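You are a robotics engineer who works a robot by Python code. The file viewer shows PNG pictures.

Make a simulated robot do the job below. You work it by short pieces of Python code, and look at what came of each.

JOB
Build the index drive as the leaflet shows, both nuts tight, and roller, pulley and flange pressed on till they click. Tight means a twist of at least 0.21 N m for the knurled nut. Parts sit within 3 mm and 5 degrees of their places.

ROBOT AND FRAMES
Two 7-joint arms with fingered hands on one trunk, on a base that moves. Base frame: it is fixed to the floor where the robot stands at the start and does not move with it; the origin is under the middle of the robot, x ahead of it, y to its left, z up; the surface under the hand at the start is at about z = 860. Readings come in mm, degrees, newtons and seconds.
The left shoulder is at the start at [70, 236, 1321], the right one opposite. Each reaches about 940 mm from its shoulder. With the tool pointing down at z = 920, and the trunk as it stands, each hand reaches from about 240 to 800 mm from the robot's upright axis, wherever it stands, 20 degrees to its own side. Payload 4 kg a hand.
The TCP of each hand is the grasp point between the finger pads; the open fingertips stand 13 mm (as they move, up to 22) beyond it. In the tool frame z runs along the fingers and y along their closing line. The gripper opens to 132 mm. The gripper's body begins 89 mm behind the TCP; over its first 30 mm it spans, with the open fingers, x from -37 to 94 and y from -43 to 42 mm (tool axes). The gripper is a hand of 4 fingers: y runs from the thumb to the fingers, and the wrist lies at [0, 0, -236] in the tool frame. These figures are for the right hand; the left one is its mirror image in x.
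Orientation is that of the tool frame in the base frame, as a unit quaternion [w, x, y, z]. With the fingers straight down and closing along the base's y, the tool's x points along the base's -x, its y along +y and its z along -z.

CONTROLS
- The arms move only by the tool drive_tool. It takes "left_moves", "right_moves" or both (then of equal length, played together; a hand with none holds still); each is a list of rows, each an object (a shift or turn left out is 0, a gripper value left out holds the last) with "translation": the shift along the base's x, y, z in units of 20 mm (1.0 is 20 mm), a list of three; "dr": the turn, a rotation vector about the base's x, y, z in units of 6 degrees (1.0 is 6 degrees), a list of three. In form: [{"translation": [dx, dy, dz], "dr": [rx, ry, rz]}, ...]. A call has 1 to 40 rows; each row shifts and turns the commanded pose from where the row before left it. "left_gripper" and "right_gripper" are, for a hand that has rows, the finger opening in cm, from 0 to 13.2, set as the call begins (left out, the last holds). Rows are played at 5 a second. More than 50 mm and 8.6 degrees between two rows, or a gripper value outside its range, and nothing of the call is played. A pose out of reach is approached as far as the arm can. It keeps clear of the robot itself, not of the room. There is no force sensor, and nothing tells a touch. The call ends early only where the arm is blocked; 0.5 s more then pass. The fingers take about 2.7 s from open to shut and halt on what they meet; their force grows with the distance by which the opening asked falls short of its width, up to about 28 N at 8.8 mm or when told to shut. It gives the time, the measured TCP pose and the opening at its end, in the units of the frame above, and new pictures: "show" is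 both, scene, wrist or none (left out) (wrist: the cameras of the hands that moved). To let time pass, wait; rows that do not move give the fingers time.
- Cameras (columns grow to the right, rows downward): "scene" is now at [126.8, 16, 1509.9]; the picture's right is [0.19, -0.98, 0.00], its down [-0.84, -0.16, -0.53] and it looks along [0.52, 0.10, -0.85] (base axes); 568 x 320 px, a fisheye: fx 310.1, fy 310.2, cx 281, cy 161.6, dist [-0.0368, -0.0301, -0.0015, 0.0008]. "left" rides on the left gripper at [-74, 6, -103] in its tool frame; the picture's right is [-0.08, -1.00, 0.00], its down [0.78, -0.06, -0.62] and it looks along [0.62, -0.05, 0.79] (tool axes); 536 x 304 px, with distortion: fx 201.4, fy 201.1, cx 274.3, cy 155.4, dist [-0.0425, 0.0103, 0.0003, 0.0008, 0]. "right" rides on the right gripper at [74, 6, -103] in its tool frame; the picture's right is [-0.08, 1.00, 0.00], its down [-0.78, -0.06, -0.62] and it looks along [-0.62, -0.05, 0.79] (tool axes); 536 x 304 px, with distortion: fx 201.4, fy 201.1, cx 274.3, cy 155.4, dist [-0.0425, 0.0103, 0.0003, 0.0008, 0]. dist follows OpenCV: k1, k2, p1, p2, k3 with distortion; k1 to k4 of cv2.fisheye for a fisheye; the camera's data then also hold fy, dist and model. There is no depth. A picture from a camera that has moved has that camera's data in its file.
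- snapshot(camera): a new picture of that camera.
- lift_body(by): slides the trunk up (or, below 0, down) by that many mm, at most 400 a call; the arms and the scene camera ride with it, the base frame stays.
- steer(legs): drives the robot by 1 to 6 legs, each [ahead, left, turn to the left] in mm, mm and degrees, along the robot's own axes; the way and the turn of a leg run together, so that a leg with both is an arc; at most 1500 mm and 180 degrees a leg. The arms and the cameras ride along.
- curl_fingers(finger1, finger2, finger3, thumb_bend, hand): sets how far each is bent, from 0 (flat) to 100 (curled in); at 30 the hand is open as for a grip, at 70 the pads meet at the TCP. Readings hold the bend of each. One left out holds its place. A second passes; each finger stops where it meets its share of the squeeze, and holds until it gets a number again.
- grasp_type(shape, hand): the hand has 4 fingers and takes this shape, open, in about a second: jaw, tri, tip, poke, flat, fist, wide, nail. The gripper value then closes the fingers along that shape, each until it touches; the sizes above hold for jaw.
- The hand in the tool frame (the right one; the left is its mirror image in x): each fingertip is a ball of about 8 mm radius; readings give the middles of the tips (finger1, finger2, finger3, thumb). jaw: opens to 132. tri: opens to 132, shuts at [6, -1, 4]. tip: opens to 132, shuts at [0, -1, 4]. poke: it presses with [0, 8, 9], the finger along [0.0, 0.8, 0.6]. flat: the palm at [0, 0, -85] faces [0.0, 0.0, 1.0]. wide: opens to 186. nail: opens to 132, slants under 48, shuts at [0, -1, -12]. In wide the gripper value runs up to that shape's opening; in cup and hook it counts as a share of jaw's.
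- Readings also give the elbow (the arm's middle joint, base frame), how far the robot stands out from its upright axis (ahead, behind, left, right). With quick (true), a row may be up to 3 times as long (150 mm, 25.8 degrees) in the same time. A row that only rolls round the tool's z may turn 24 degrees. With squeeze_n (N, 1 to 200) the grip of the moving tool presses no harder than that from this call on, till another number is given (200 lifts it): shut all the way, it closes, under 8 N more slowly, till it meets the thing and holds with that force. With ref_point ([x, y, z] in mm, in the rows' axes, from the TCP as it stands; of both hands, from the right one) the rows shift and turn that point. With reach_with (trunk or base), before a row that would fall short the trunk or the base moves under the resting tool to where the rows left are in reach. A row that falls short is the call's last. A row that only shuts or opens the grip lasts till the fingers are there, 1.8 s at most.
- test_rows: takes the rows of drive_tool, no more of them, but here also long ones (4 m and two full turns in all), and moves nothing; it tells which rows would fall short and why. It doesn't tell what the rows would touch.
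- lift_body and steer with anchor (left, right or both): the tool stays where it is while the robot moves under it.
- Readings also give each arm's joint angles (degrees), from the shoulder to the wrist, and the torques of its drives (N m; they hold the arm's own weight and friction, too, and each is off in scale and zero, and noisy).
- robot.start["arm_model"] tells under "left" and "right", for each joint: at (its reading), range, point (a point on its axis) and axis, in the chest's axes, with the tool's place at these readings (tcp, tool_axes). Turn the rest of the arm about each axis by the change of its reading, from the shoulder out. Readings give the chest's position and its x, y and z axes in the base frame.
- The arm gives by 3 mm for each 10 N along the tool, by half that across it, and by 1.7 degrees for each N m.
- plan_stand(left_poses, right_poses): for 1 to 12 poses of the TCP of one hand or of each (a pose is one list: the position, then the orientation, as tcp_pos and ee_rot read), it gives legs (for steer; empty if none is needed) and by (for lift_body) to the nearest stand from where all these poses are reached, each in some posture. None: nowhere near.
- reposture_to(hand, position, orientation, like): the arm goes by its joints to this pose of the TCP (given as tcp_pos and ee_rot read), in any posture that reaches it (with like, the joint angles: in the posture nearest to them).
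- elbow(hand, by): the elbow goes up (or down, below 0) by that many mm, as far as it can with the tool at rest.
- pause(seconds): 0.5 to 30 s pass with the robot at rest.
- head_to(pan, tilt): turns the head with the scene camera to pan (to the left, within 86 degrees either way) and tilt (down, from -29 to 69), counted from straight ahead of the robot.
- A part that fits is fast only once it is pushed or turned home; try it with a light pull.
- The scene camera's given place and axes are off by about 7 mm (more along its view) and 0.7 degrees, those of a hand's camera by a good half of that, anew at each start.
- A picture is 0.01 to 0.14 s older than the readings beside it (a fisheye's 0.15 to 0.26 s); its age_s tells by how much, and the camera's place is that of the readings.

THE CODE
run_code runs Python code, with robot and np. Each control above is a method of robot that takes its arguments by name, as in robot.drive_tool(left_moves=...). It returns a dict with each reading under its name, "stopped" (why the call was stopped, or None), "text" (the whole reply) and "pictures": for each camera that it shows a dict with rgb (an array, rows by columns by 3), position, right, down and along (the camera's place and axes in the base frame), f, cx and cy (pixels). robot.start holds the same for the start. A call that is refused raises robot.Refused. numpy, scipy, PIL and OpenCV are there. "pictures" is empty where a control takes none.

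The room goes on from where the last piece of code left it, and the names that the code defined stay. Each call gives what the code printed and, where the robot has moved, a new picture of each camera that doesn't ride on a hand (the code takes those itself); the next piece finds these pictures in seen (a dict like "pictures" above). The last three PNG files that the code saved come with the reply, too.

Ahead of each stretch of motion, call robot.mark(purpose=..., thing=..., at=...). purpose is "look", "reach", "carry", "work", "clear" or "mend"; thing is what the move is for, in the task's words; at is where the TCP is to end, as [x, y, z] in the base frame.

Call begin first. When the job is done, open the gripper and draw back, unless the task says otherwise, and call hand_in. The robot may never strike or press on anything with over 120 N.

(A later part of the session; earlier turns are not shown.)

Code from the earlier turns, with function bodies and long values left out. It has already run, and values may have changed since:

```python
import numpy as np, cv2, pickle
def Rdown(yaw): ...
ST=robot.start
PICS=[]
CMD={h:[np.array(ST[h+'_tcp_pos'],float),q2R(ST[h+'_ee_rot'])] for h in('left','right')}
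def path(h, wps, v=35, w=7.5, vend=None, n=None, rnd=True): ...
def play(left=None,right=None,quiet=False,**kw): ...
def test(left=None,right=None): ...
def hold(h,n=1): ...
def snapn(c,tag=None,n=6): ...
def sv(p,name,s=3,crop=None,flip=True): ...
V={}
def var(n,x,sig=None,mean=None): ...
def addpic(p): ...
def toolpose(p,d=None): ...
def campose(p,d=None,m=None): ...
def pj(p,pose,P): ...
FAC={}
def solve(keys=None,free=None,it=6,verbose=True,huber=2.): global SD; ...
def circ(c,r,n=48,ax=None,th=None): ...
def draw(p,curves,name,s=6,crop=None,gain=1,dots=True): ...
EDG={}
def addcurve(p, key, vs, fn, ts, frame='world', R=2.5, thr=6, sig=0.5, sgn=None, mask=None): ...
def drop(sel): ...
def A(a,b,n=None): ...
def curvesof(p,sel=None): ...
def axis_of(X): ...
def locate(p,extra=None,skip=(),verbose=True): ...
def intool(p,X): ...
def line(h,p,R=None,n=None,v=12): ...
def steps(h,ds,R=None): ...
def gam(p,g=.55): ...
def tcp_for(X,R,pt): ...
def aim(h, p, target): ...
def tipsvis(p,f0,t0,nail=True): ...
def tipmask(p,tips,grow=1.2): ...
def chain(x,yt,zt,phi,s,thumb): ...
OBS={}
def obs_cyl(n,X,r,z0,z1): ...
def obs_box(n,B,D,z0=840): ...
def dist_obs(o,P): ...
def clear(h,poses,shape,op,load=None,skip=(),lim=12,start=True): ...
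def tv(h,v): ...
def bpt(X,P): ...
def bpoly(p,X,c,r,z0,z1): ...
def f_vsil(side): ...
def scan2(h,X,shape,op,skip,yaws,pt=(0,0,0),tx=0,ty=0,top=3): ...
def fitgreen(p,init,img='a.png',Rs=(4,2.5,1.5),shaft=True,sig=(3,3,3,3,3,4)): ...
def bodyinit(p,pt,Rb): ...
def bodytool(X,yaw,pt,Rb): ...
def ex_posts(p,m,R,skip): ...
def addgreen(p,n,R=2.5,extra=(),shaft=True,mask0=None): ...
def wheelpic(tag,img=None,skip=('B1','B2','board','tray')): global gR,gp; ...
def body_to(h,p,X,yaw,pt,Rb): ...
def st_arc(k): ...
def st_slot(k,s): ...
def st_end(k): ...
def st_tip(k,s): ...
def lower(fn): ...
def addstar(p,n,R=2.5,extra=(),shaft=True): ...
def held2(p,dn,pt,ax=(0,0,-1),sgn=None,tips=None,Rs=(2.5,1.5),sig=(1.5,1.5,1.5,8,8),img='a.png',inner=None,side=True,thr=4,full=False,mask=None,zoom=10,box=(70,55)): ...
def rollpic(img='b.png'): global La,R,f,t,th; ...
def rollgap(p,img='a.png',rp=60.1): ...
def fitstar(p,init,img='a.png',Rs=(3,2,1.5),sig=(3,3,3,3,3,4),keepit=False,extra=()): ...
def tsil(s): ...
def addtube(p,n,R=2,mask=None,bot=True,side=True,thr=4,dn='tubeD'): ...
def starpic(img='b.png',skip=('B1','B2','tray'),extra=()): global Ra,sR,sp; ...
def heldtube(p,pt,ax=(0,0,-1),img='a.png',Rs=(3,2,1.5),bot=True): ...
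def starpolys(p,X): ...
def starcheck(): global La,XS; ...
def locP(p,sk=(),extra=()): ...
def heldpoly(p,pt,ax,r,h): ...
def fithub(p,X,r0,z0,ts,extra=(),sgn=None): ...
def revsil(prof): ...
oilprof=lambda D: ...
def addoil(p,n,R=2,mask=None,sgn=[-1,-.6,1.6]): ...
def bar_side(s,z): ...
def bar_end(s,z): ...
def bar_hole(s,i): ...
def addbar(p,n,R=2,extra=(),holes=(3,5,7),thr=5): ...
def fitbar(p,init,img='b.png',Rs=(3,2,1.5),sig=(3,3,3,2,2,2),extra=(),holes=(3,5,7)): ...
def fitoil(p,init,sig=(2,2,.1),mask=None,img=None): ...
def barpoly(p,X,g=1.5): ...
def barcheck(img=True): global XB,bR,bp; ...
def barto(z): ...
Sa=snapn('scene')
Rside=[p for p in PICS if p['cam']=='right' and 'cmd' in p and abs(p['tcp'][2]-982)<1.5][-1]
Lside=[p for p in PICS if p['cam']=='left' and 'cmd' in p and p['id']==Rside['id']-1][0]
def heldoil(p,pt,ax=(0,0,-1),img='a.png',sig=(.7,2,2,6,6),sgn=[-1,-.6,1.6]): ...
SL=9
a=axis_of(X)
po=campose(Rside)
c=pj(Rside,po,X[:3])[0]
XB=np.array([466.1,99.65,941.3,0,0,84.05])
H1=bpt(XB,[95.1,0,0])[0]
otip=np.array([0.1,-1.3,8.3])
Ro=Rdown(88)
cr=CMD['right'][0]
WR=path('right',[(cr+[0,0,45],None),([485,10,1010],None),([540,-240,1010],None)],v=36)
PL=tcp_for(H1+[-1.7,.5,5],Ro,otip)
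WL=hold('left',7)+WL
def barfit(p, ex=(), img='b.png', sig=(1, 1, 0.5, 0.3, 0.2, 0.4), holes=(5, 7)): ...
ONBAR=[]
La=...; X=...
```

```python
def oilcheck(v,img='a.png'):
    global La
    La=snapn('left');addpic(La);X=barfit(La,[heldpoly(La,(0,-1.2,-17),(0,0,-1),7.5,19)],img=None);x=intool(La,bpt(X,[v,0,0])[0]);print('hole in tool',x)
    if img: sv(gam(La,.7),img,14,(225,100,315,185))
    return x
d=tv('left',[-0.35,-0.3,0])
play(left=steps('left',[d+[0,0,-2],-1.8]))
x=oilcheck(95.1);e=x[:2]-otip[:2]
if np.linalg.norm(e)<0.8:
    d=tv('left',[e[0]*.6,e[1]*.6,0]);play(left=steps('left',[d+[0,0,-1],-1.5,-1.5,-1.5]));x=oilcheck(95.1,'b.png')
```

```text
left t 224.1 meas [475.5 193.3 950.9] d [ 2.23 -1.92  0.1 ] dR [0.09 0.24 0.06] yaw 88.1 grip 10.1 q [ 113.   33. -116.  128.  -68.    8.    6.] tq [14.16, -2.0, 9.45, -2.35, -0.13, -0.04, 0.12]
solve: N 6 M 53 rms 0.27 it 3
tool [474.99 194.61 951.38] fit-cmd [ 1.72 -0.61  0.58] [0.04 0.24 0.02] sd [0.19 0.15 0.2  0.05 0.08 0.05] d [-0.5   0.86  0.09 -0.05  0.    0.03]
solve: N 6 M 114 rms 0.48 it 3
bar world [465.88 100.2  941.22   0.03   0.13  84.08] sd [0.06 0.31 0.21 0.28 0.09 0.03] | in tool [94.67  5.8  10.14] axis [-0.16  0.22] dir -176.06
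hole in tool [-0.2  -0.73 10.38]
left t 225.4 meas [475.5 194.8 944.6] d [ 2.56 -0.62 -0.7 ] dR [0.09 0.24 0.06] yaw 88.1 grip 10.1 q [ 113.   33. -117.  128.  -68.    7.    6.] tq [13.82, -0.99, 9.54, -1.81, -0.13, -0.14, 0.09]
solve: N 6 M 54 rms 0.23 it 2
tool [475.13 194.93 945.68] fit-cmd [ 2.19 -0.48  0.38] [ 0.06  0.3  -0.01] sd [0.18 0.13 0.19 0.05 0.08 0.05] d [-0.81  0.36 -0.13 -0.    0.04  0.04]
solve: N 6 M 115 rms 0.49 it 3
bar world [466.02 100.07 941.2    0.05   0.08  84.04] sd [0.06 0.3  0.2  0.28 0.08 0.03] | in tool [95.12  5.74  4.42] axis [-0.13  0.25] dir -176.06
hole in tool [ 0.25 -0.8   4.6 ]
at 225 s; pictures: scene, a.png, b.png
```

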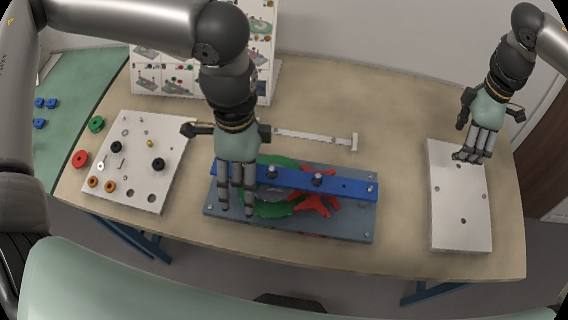

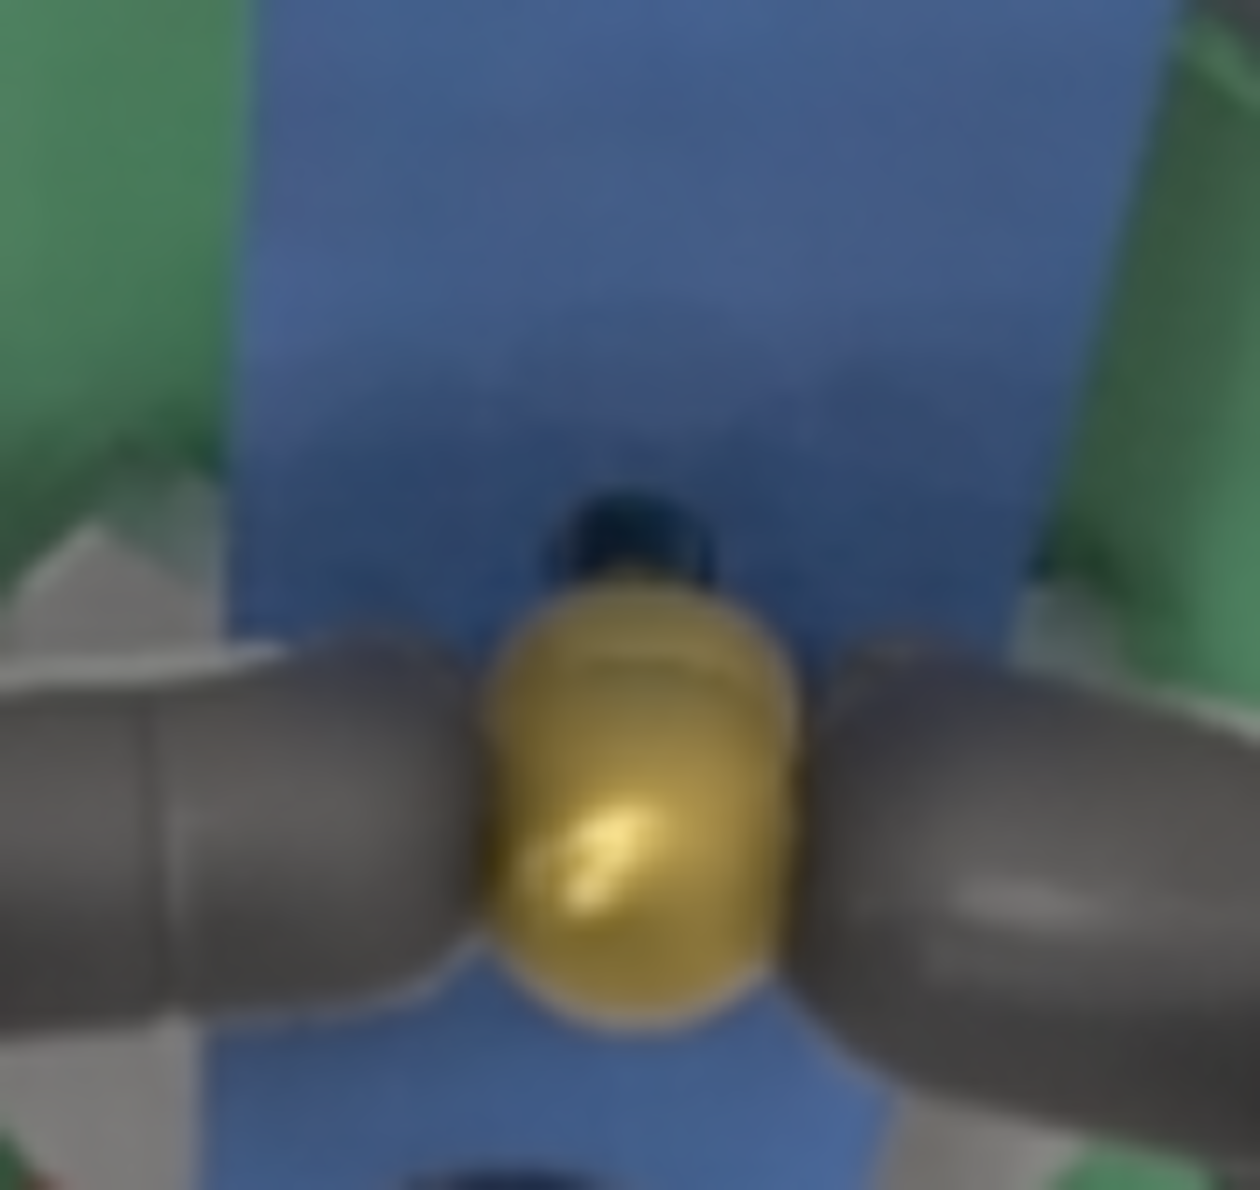

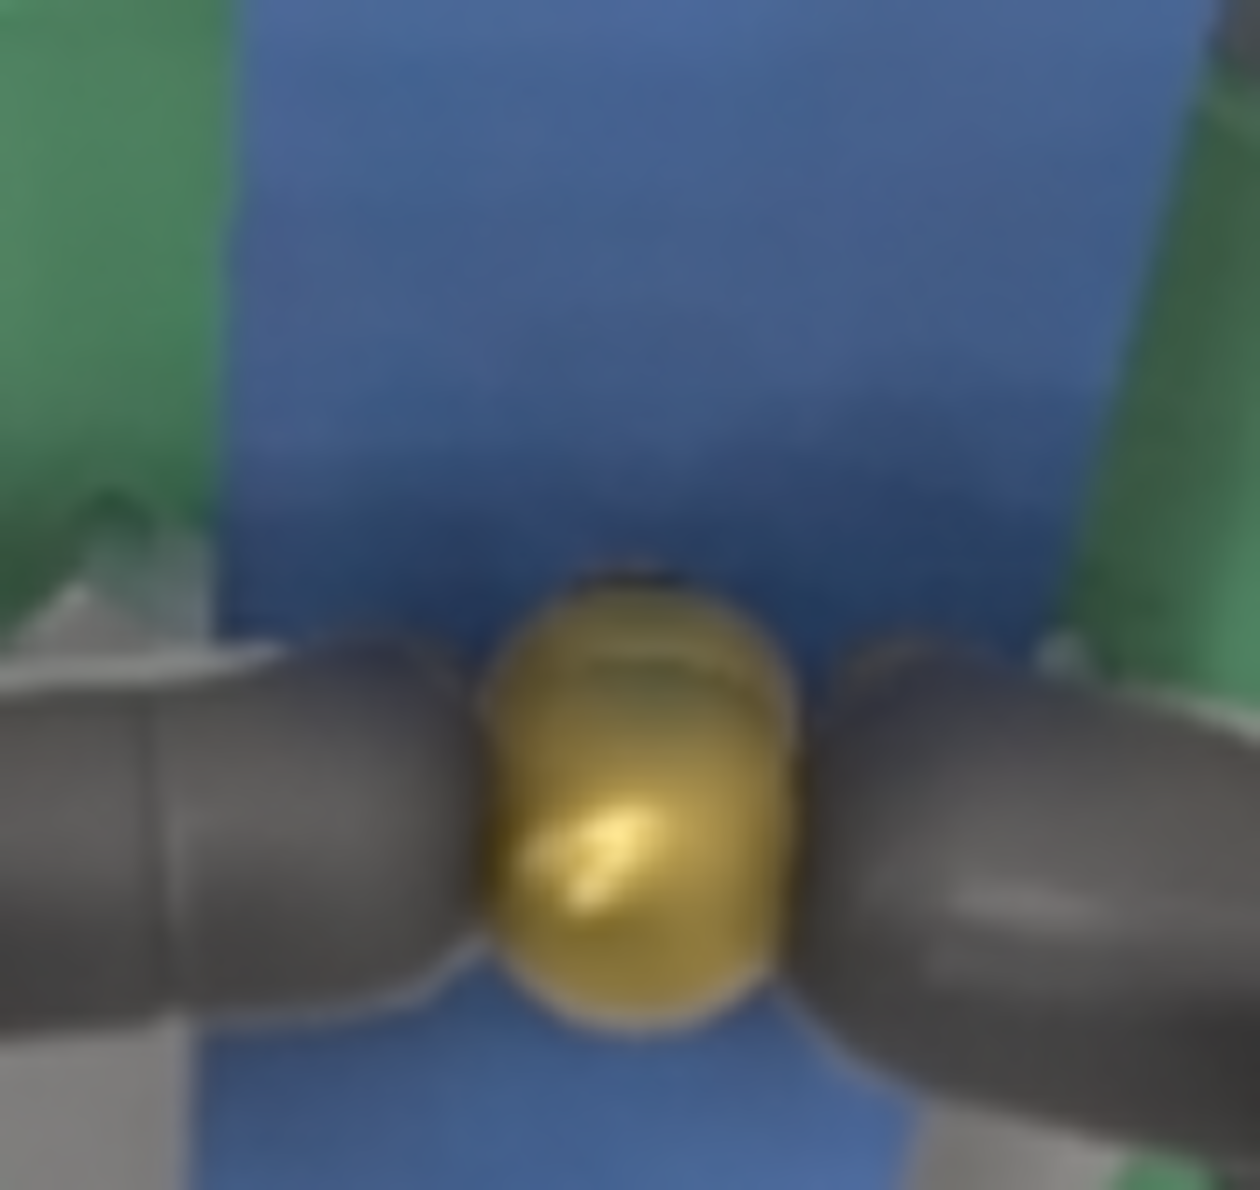

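```python
play(left=steps('left',[-2,-2.3,-1.7]));x=oilcheck(95.1)
scan2('left',[*V['oil2'][:2],873],'nail',24,['oil2','tray','table'],list(range(140,215,8))+list(range(-10,36,8)),top=3)
def sparecheck(X,yaw,skip=()):
    R=Rdown(yaw);S=np.array([s for x in(-23,23) for yt,zt,ph in((95,-5,-40),(88,-1,-30),(78,3,-20)) for s in chain(x,yt,zt,ph,1,0)],float);P=np.array(X)+S[:,:3]@R.T
    print('relaxed spares',yaw,sorted([(round((dist_obs(o,P)-S[:,3]).min(),1),n) for n,o in OBS.items() if n not in skip and n not in('tray','table')])[:3])
for y in(156,164,172,180):sparecheck([*V['oil2'][:2],873],y,['oil2'])
```

```text
left t 226.3 meas [474.4 193.5 940.8] d [ 1.46 -1.92  1.5 ] dR [0.09 0.24 0.06] yaw 88.1 grip 10.0 q [ 113.   32. -118.  128.  -66.    6.    6.] tq [13.85, -1.75, 9.73, -2.06, -0.06, -0.05, 0.15]
solve: N 6 M 52 rms 0.27 it 3
tool [474.82 194.36 940.04] fit-cmd [ 1.87 -1.06  0.74] [ 0.1   0.26 -0.02] sd [0.17 0.13 0.19 0.05 0.08 0.06] d [ 0.27  0.64 -0.38 -0.01 -0.01 -0.  ]
solve: N 6 M 116 rms 0.50 it 4
bar world [466.05 100.15 941.27   0.05   0.04  84.04] sd [0.06 0.3  0.18 0.28 0.08 0.03] | in tool [94.46  5.44 -1.36] axis [-0.14  0.22] dir -176.06
hole in tool [-0.42 -1.09 -1.16]
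140 [('-1.5', 'nutB', [-23.0, 88.0, -23.0]), ('4.2', 'tb2', [0.0, -43.0, -21.0]), ('30.1', 'pegB', [0.0, -50.0, -36.0])]
148 [('-1.1', 'nutB', [-23.0, 84.0, -27.0]), ('6.9', 'tb2', [0.0, -43.0, -21.0]), ('34.0', 'pegB', [0.0, -50.0, -36.0])]
156 [('2.0', 'nutB', [-23.0, 84.0, -27.0]), ('10.8', 'tb2', [0.0, -43.0, -21.0]), ('36.8', 'washA', [0.0, -46.0, -28.0])]
164 [('9.4', 'nutB', [-23.0, 84.0, -27.0]), ('14.7', 'tb2', [0.0, -32.0, -16.0]), ('32.8', 'nutA', [0.0, -50.0, -36.0])]
172 [('16.9', 'nutB', [-23.0, 77.0, -33.0]), ('18.3', 'tb2', [0.0, -27.0, -14.0]), ('28.5', 'nutA', [0.0, -50.0, -36.0])]
180 [('21.6', 'tb2', [0.0, -22.0, -12.0]), ('24.8', 'nutB', [-23.0, 71.0, -40.0]), ('25.6', 'nutA', [0.0, -50.0, -36.0])]
188 [('24.2', 'nutA', [0.0, -50.0, -36.0]), ('24.6', 'tb2', [0.0, -22.0, -12.0]), ('32.3', 'rail1', [0.0, -43.0, -21.0])]
196 [('24.5', 'nutA', [0.0, -50.0, -36.0]), ('27.6', 'tb2', [0.0, -22.0, -12.0]), ('27.9', 'rail1', [0.0, -43.0, -21.0])]
204 [('24.6', 'rail1', [0.0, -43.0, -21.0]), ('26.5', 'nutA', [0.0, -50.0, -36.0]), ('30.6', 'tb2', [0.0, -22.0, -12.0])]
212 [('22.8', 'rail1', [0.0, -43.0, -21.0]), ('29.9', 'nutA', [0.0, -50.0, -36.0]), ('33.4', 'tb2', [0.0, -22.0, -12.0])]
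-10 [('-10.5', 'nutA', [23.0, 97.0, -15.0]), ('-0.2', 'washA', [-23.0, 101.0, -11.0]), ('18.7', 'tb2', [0.0, 30.0, -15.0])]
-2 [('-14.4', 'nutA', [23.0, 101.0, -11.0]), ('-0.2', 'washA', [-23.0, 101.0, -11.0]), ('18.5', 'rail2', [23.0, 101.0, -11.0])]
6 [('-8.2', 'nutA', [23.0, 97.0, -15.0]), ('7.5', 'washA', [-23.0, 101.0, -11.0]), ('14.8', 'rail2', [23.0, 101.0, -11.0])]
14 [('-6.3', 'nutA', [-23.0, 97.0, -15.0]), ('9.7', 'rail1', [23.0, 84.0, -27.0]), ('19.5', 'washA', [-23.0, 97.0, -15.0])]
22 [('-14.4', 'nutA', [-23.0, 101.0, -11.0]), ('5.1', 'rail1', [23.0, 92.0, -19.0]), ('20.3', 'rail2', [-23.0, 101.0, -11.0])]
30 [('-10.5', 'nutA', [-23.0, 97.0, -15.0]), ('-2.1', 'rail1', [23.0, 101.0, -11.0]), ('14.8', 'rail2', [-23.0, 101.0, -11.0])]
relaxed spares 156 [(np.float64(-8.9), 'nutB'), (np.float64(79.4), 'plate'), (np.float64(80.5), 'tb2')]
relaxed spares 164 [(np.float64(-2.1), 'nutB'), (np.float64(78.0), 'tb2'), (np.float64(79.3), 'plate')]
relaxed spares 172 [(np.float64(7.1), 'nutB'), (np.float64(74.9), 'tb2'), (np.float64(81.1), 'plate')]
relaxed spares 180 [(np.float64(15.8), 'nutB'), (np.float64(71.6), 'tb2'), (np.float64(80.0), 'plate')]
at 226 s; pictures: scene, a.png
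```

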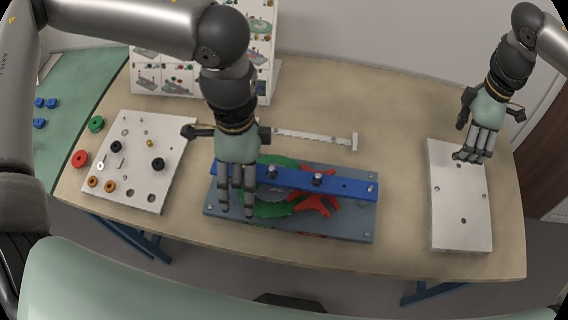

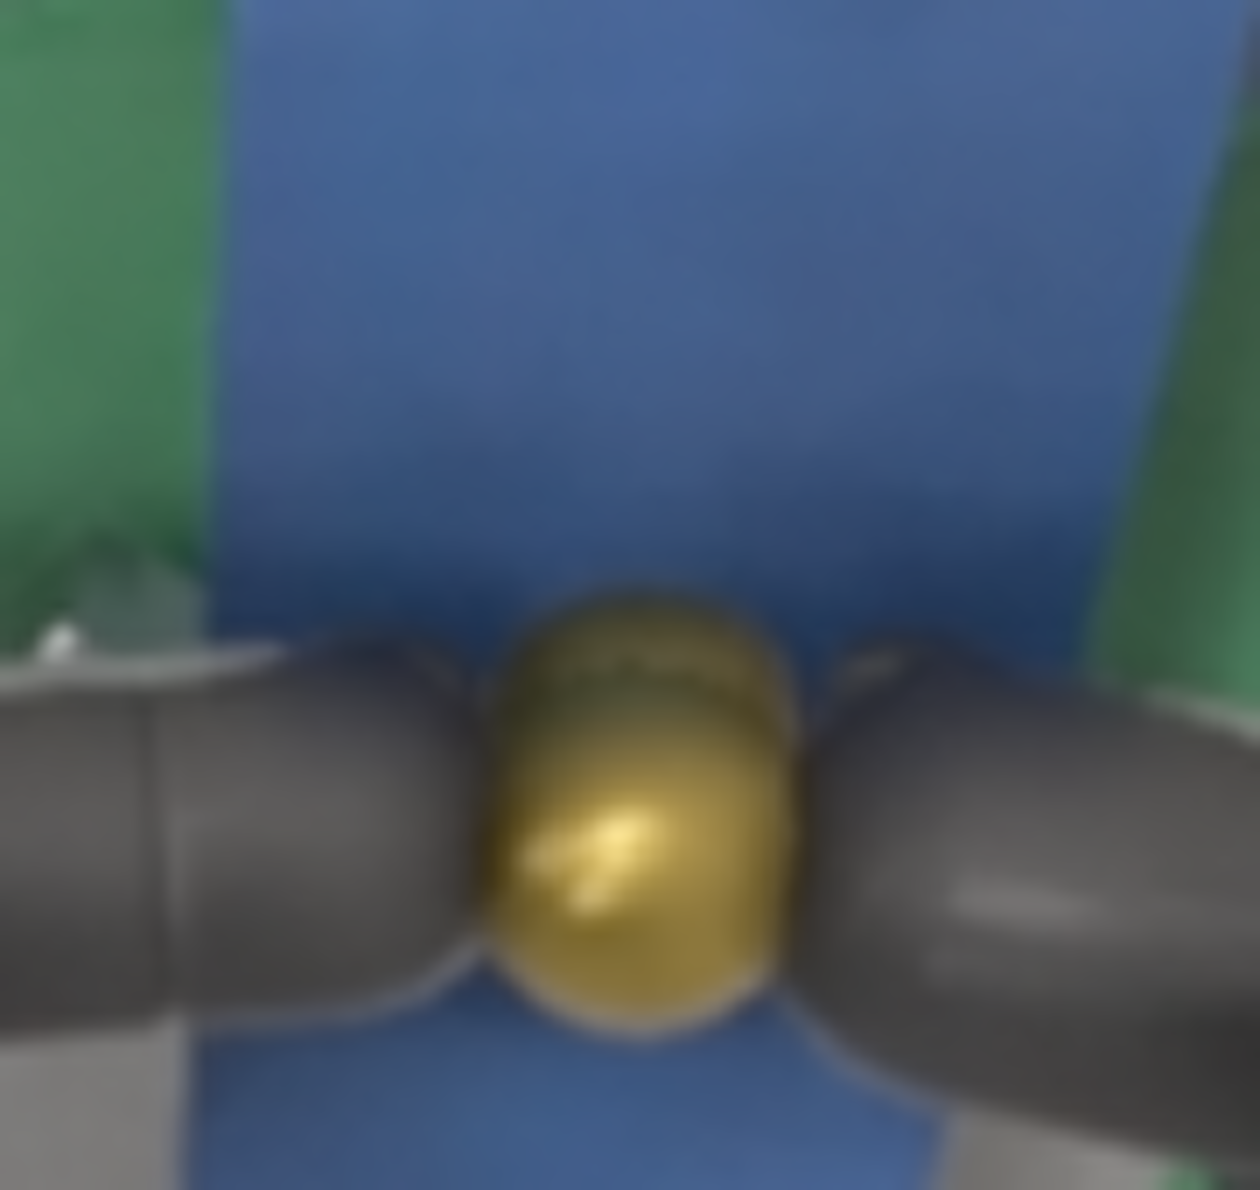

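```python
obs_cyl('oilL',H1,7,941,957.5);ONBAR.append(lambda p:bpoly(p,XB,[95.1,0],8,0,16))
XO=V['oil2'];Ro=Rdown(177)
robot.mark(purpose='reach',thing='second oiler',at=[XO[0],XO[1],873.5])
cl=CMD['left'][0]
W=hold('left',3)+path('left',[(cl+[0,0,32],None),(cl+[12,40,45],Rdown(100)),([540,390,965],Rdown(155)),([XO[0]-3,XO[1]-6,930],Ro),([XO[0]-1.7,XO[1]+1.2,897],None)],v=30,w=7.8)
clear('left',W,'nail',24,skip=('bar','oilL'))
if test(W):
    play(left=W,left_gripper=2.4,squeeze_n=7)
    La=snapn('left');addpic(La);locate(La);XO=fitoil(La,XO);sv(gam(La,.7),'b.png',3)
    tL=aim('left',La,tcp_for([XO[0],XO[1],873.6],Ro,[0,-0.3,0]))
    if np.linalg.norm(XO[:2]-V['oil2'][:2])<1.5:
        play(left=line('left',tL,n=4))
        La=snapn('left');addpic(La);locate(La);XO=fitoil(La,XO,img='a.png');f,th=tipsvis(La,La['tips'][1],La['tips'][3])
```

```text
clearance {'oil2': (np.float64(11.8), 19, [0.0, 20.0, -11.0])}
every row is in reach
left t 232.2 meas [561.7 451.6 897.3] d [ 3.11 -1.63  0.3 ] dR [-0.11  0.12 -0.21] yaw 176.8 grip 25.1 q [ 113.   66. -129.  108.  -70.    3.   43.] tq [12.67, -7.85, 10.97, -1.31, -0.16, 0.01, 0.14]
solve: N 6 M 119 rms 0.63 it 3
tool [561.14 451.8  897.64] fit-cmd [ 2.56 -1.44  0.64] [-0.06 -0.08 -0.2 ] sd [0.05 0.07 0.06 0.04 0.05 0.03] d [-0.61 -0.06  0.05  0.03 -0.08 -0.02]
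oiler [560.35 452.02 876.08] [0.13 0.09 0.1 ] base in tool [-0.84 -0.2  21.56] axis [0.08 0.06]
left t 233.5 meas [559.8 452.9 875.1] d [ 2.02 -0.26  2.14] dR [-0.11  0.12 -0.21] yaw 176.8 grip 25.1 q [ 109.   65. -128.  107.  -68.    1.   42.] tq [12.68, -5.42, 10.85, -0.75, -0.09, -0.02, 0.12]
solve: N 6 M 104 rms 0.73 it 5
tool [559.5  452.05 873.02] fit-cmd [ 1.72 -1.11  0.06] [-0.1  -0.09 -0.21] sd [0.04 0.06 0.06 0.04 0.04 0.03] d [-0.18 -0.79 -0.96 -0.01 -0.12  0.  ]
oiler [560.41 452.02 876.07] [0.13 0.08 0.1 ] base in tool [ 0.91 -0.02 -3.05] axis [0.1 0.1]
tips [  0.2   19.97 -10.07] [ -0.01 -21.96 -11.93] z 883.12 884.91 gap 24.93 mid -0.25
at 233 s; pictures: scene, b.png, a.png
```

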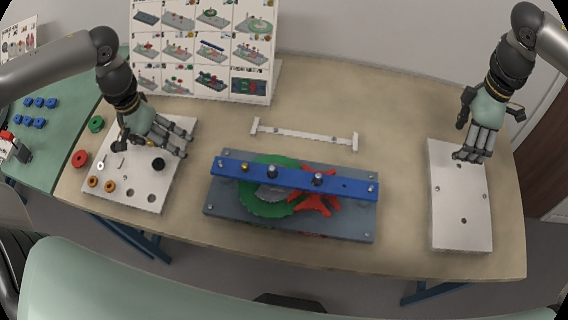

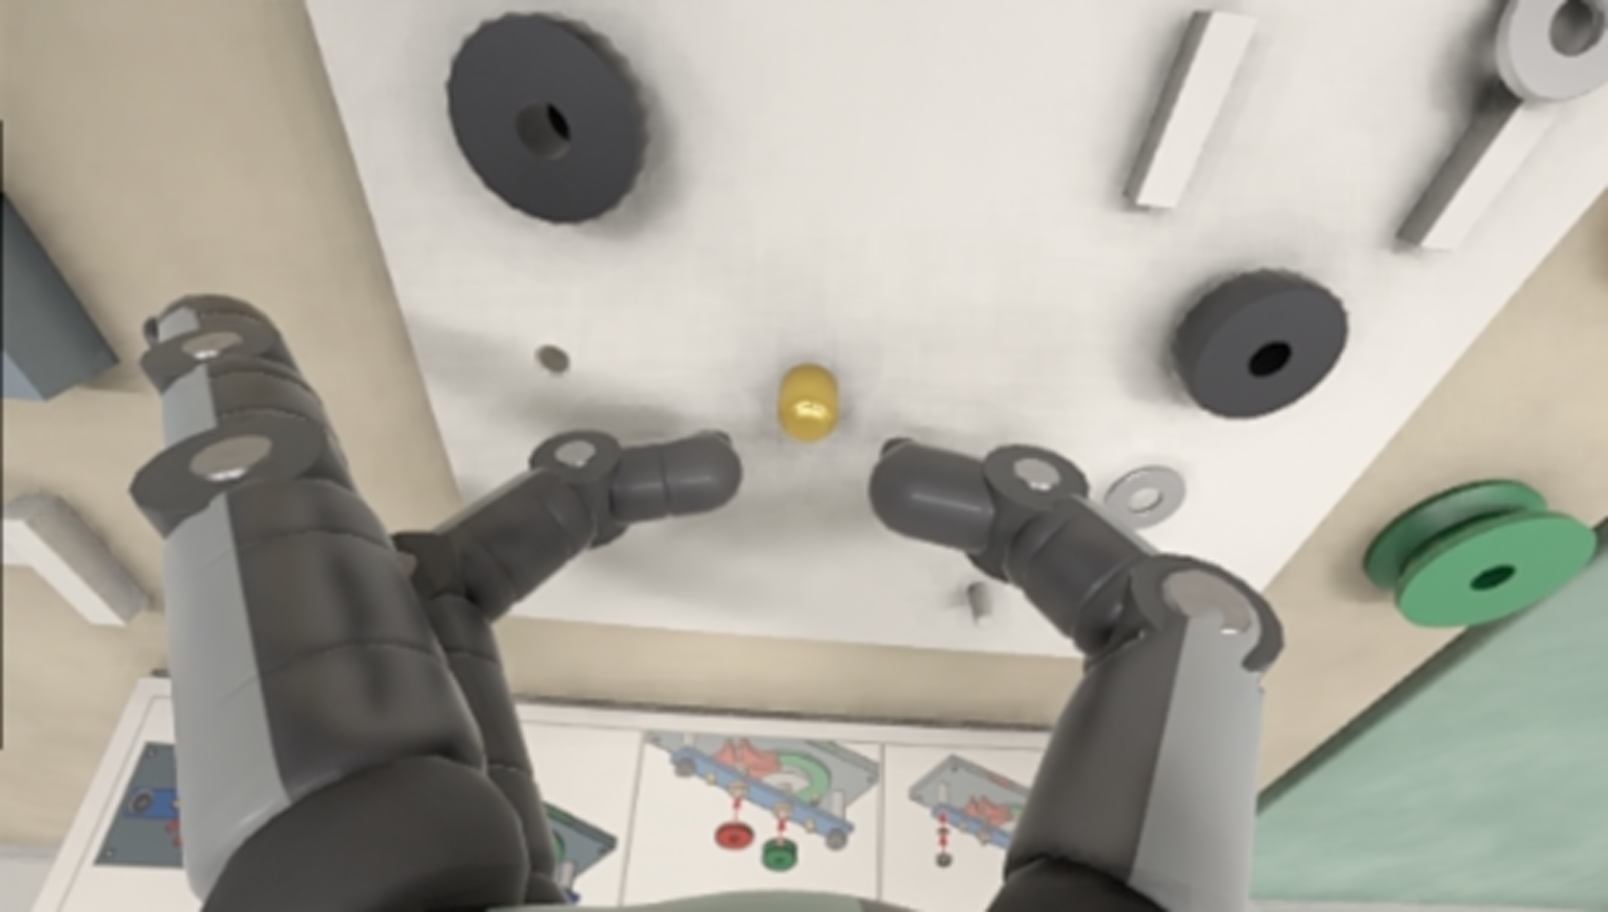

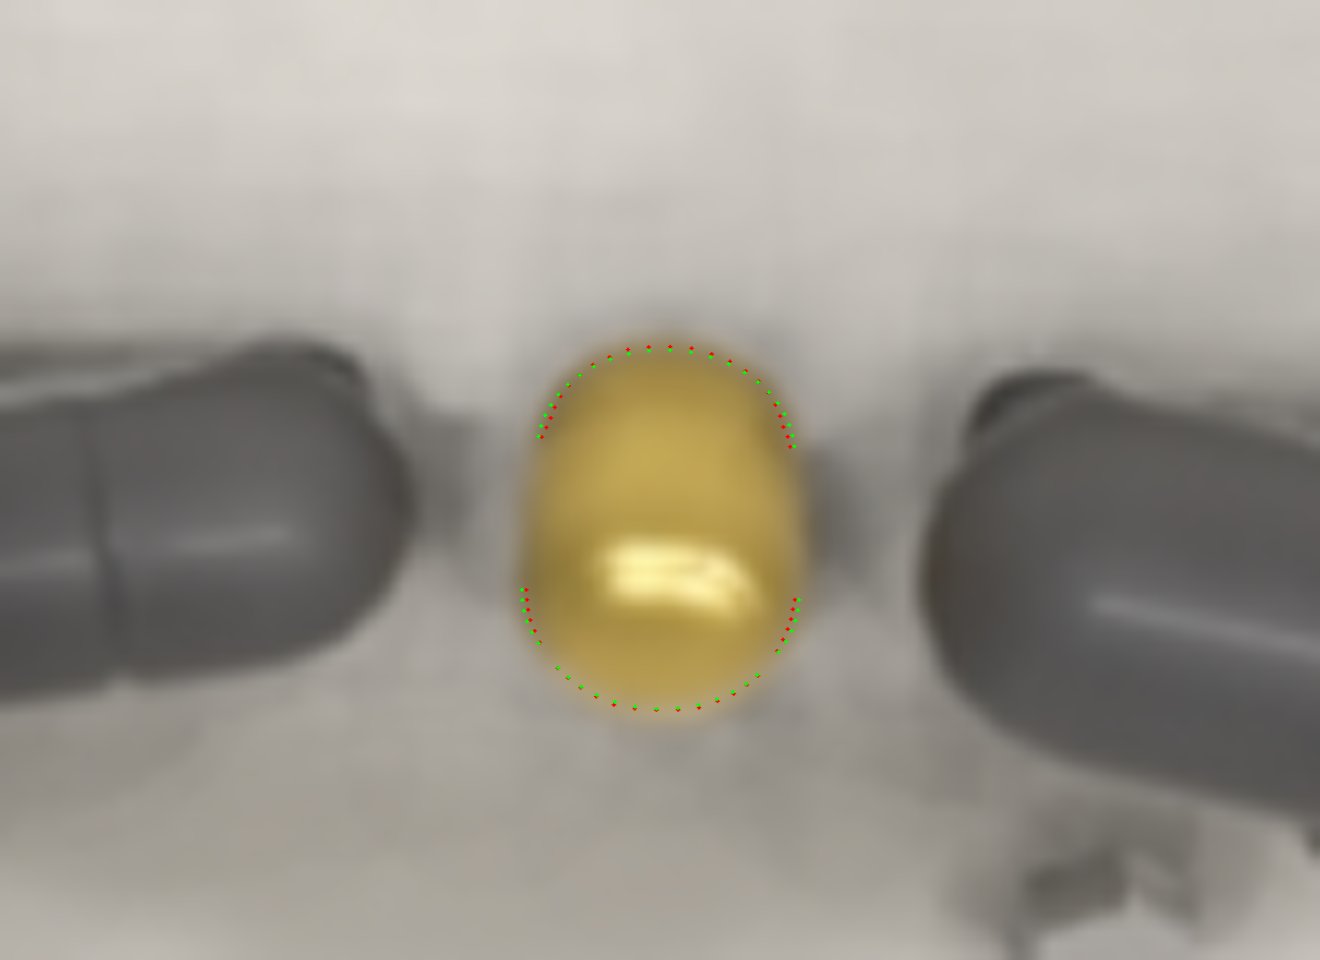

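```python
robot.mark(purpose='carry',thing='second oiler',at=[456.3,5.1,940])
play(left=steps('left',[tv('left',[0.6,0.2,-0.4]),0,0,0,0,0,0,0,1,2,4,6,7,6,3]),left_gripper=0,squeeze_n=7)
La=snapn('left');addpic(La);locate(La);op,oa=heldoil(La,(0.1,-1.2,-2.5),img='c.png')
OBS.pop('oil2');H2=bpt(XB,[-95.1,0,0])[0];Ro=Rdown(98)
PL=tcp_for(H2+[-1.7,.5,5],Ro,otip);cl=CMD['left'][0]
W=path('left',[(cl+[-3,-10,30],Rdown(175)),([545,300,985],Rdown(145)),([505,100,1000],Rdown(110)),(PL+[10,12,36],Ro),(PL+[0,0,15],None),(PL,None)],v=42,w=7.8)
clear('left',W,'nail',11,load=np.array([[0,-1,6,3.]]))
if 8<ST['left_grip_width']<13 and test(W):
    play(left=W);x=oilcheck(-95.1);op,oa=heldoil(La,(0.1,-1.2,-2.5),img='b.png')
```

```text
left t 237.8 meas [558.6 450.9 901.8] d [ 0.23 -2.03 -0.56] dR [-0.11  0.   -0.21] yaw 176.8 grip 9.3 q [ 112.   66. -126.  109.  -72.    3.   43.] tq [11.94, -7.45, 11.21, -1.8, -0.07, -0.01, 0.13]
solve: N 6 M 120 rms 0.63 it 4
tool [559.91 450.98 901.96] fit-cmd [ 1.54 -1.95 -0.4 ] [-0.08 -0.14 -0.23] sd [0.05 0.06 0.05 0.03 0.05 0.03] d [ 1.11  0.22  0.03 -0.   -0.09 -0.02]
oiler base in tool [-0.38 -1.86 -3.91] axis [1.6  2.95] sd [0.42 0.14 0.65 3.04 1.48]
clearance {'bar': (np.float64(4.3), 15, [0.0, -1.0, 6.0])}
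every row is in reach
left t 241.3 meas [455.    1.6 954. ] d [ 1.76 -3.88 -0.6 ] dR [-0.18  0.31  0.03] yaw 98.0 grip 9.4 q [ 110.    1. -109.  109.  -66.   14.   31.] tq [15.73, 2.46, 10.74, -2.76, -0.11, -0.04, 0.17]
solve: N 6 M 16 rms 0.26 it 3
tool [453.78   1.28 954.34] fit-cmd [ 0.54 -4.2  -0.26] [-0.2   0.27  0.06] sd [0.22 0.7  0.26 0.09 0.09 0.08] d [-0.74  0.08  0.   -0.    0.02  0.04]
solve: N 6 M 44 rms 0.66 it 5
bar world [465.84 100.35 941.9   -0.15   0.01  83.94] sd [0.14 0.09 0.33 0.28 0.13 0.1 ] | in tool [-96.44 -25.9   12.04] axis [0.12 0.44] dir -165.88
hole in tool [-4.21 -2.7  12.42]
oiler base in tool [-0.77 -1.89 -4.46] axis [4.9  0.27] sd [0.17 0.41 0.64 1.37 2.93]
at 241 s; pictures: scene, c.png, a.png, b.png
```

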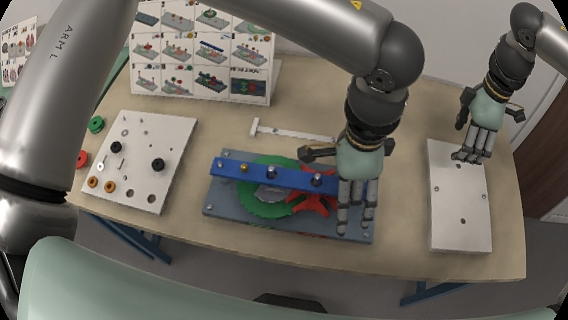

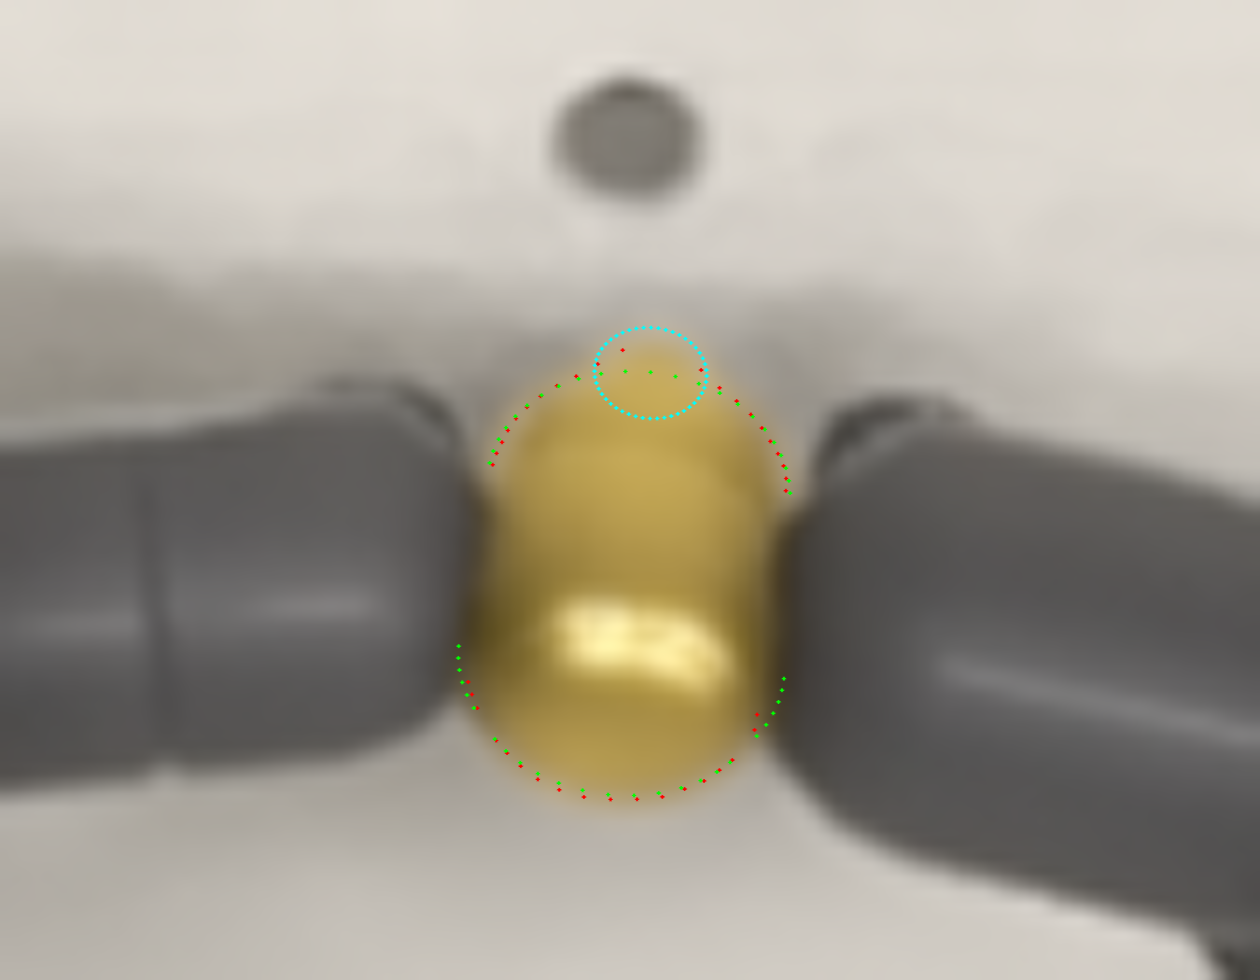

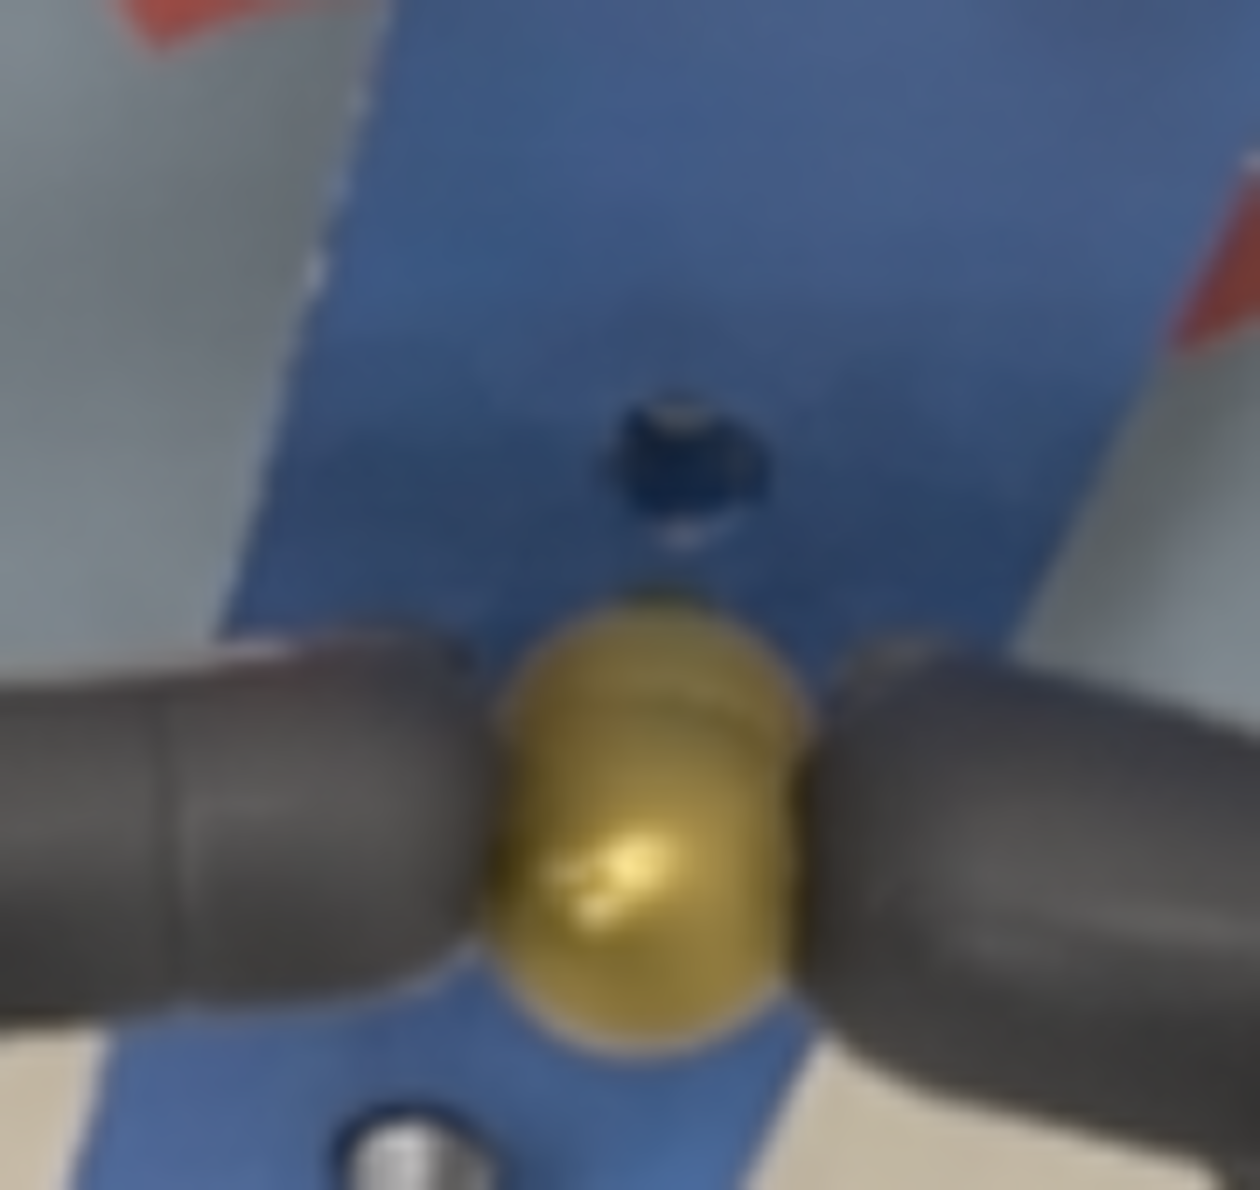

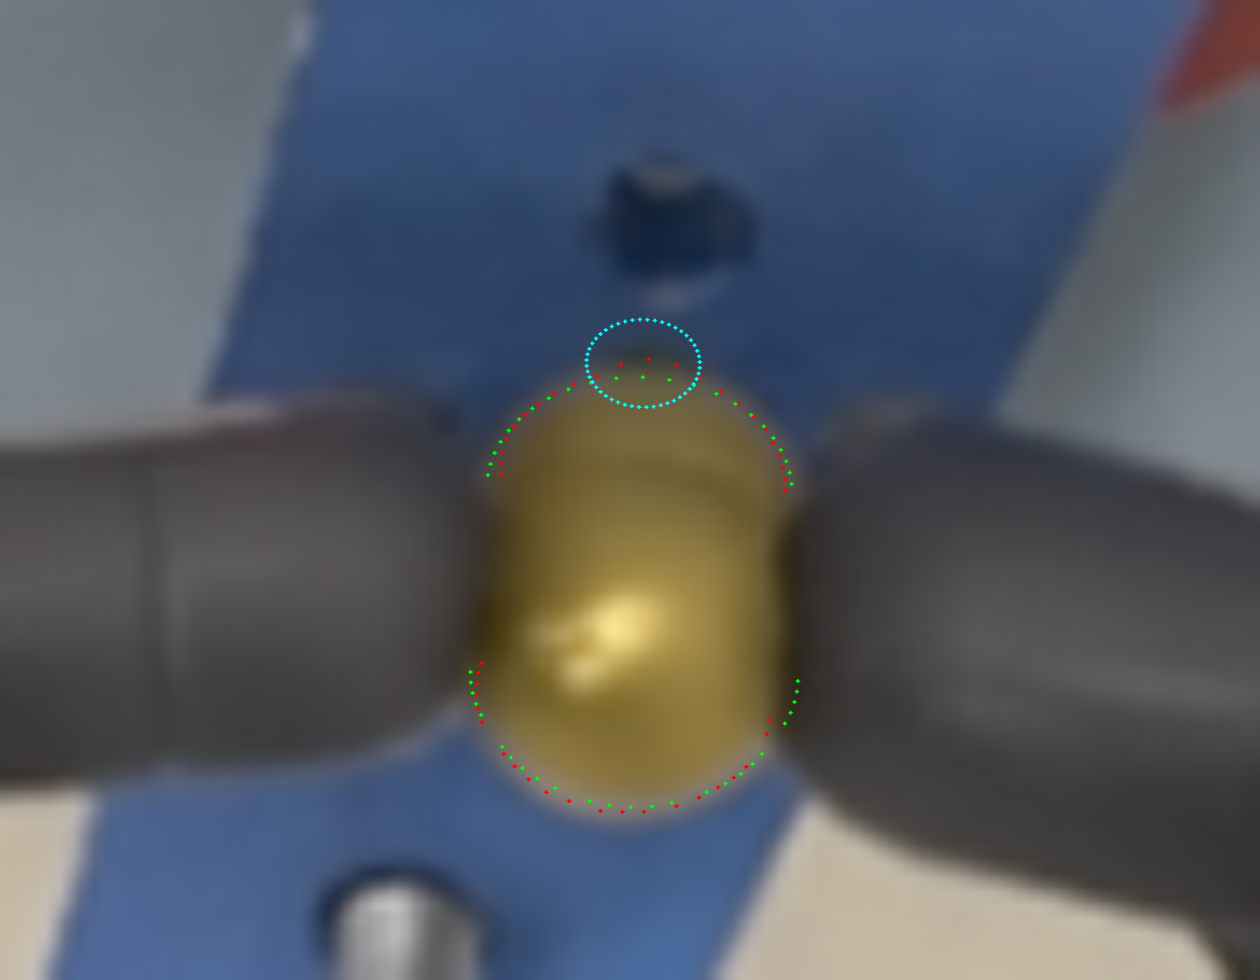

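```python
otip=np.array([0.1,-2.2,6.8]);e=x[:2]-otip[:2]
d=tv('left',[e[0]*.8,e[1]*.8,0]);play(left=steps('left',[d*.6+[0,0,-1],d*.4+[0,0,-2.2]]));x=oilcheck(-95.1)
```

```text
left t 242.8 meas [453.8   7.6 950.4] d [ 0.65 -1.35 -1.  ] dR [0.   0.   0.03] yaw 98.0 grip 9.4 q [ 110.    2. -110.  110.  -66.   13.   31.] tq [14.88, 3.98, 10.55, -3.52, -0.05, 0.01, 0.11]
solve: N 6 M 10 rms 0.16 it 2
tool [454.62   7.44 950.58] fit-cmd [ 1.46 -1.51 -0.82] [-0.06 -0.09  0.03] sd [0.25 0.7  0.34 0.09 0.09 0.08] d [ 0.36 -0.04 -0.21 -0.01 -0.01  0.01]
solve: N 6 M 36 rms 0.46 it 4
bar world [465.97 100.56 942.08  -0.07   0.1   83.85] sd [0.14 0.1  0.35 0.28 0.14 0.1 ] | in tool [-90.62 -24.24   8.42] axis [-0.04 -0.02] dir -165.82
hole in tool [ 1.58 -0.95  8.35]
at 243 s; pictures: scene, a.png
```

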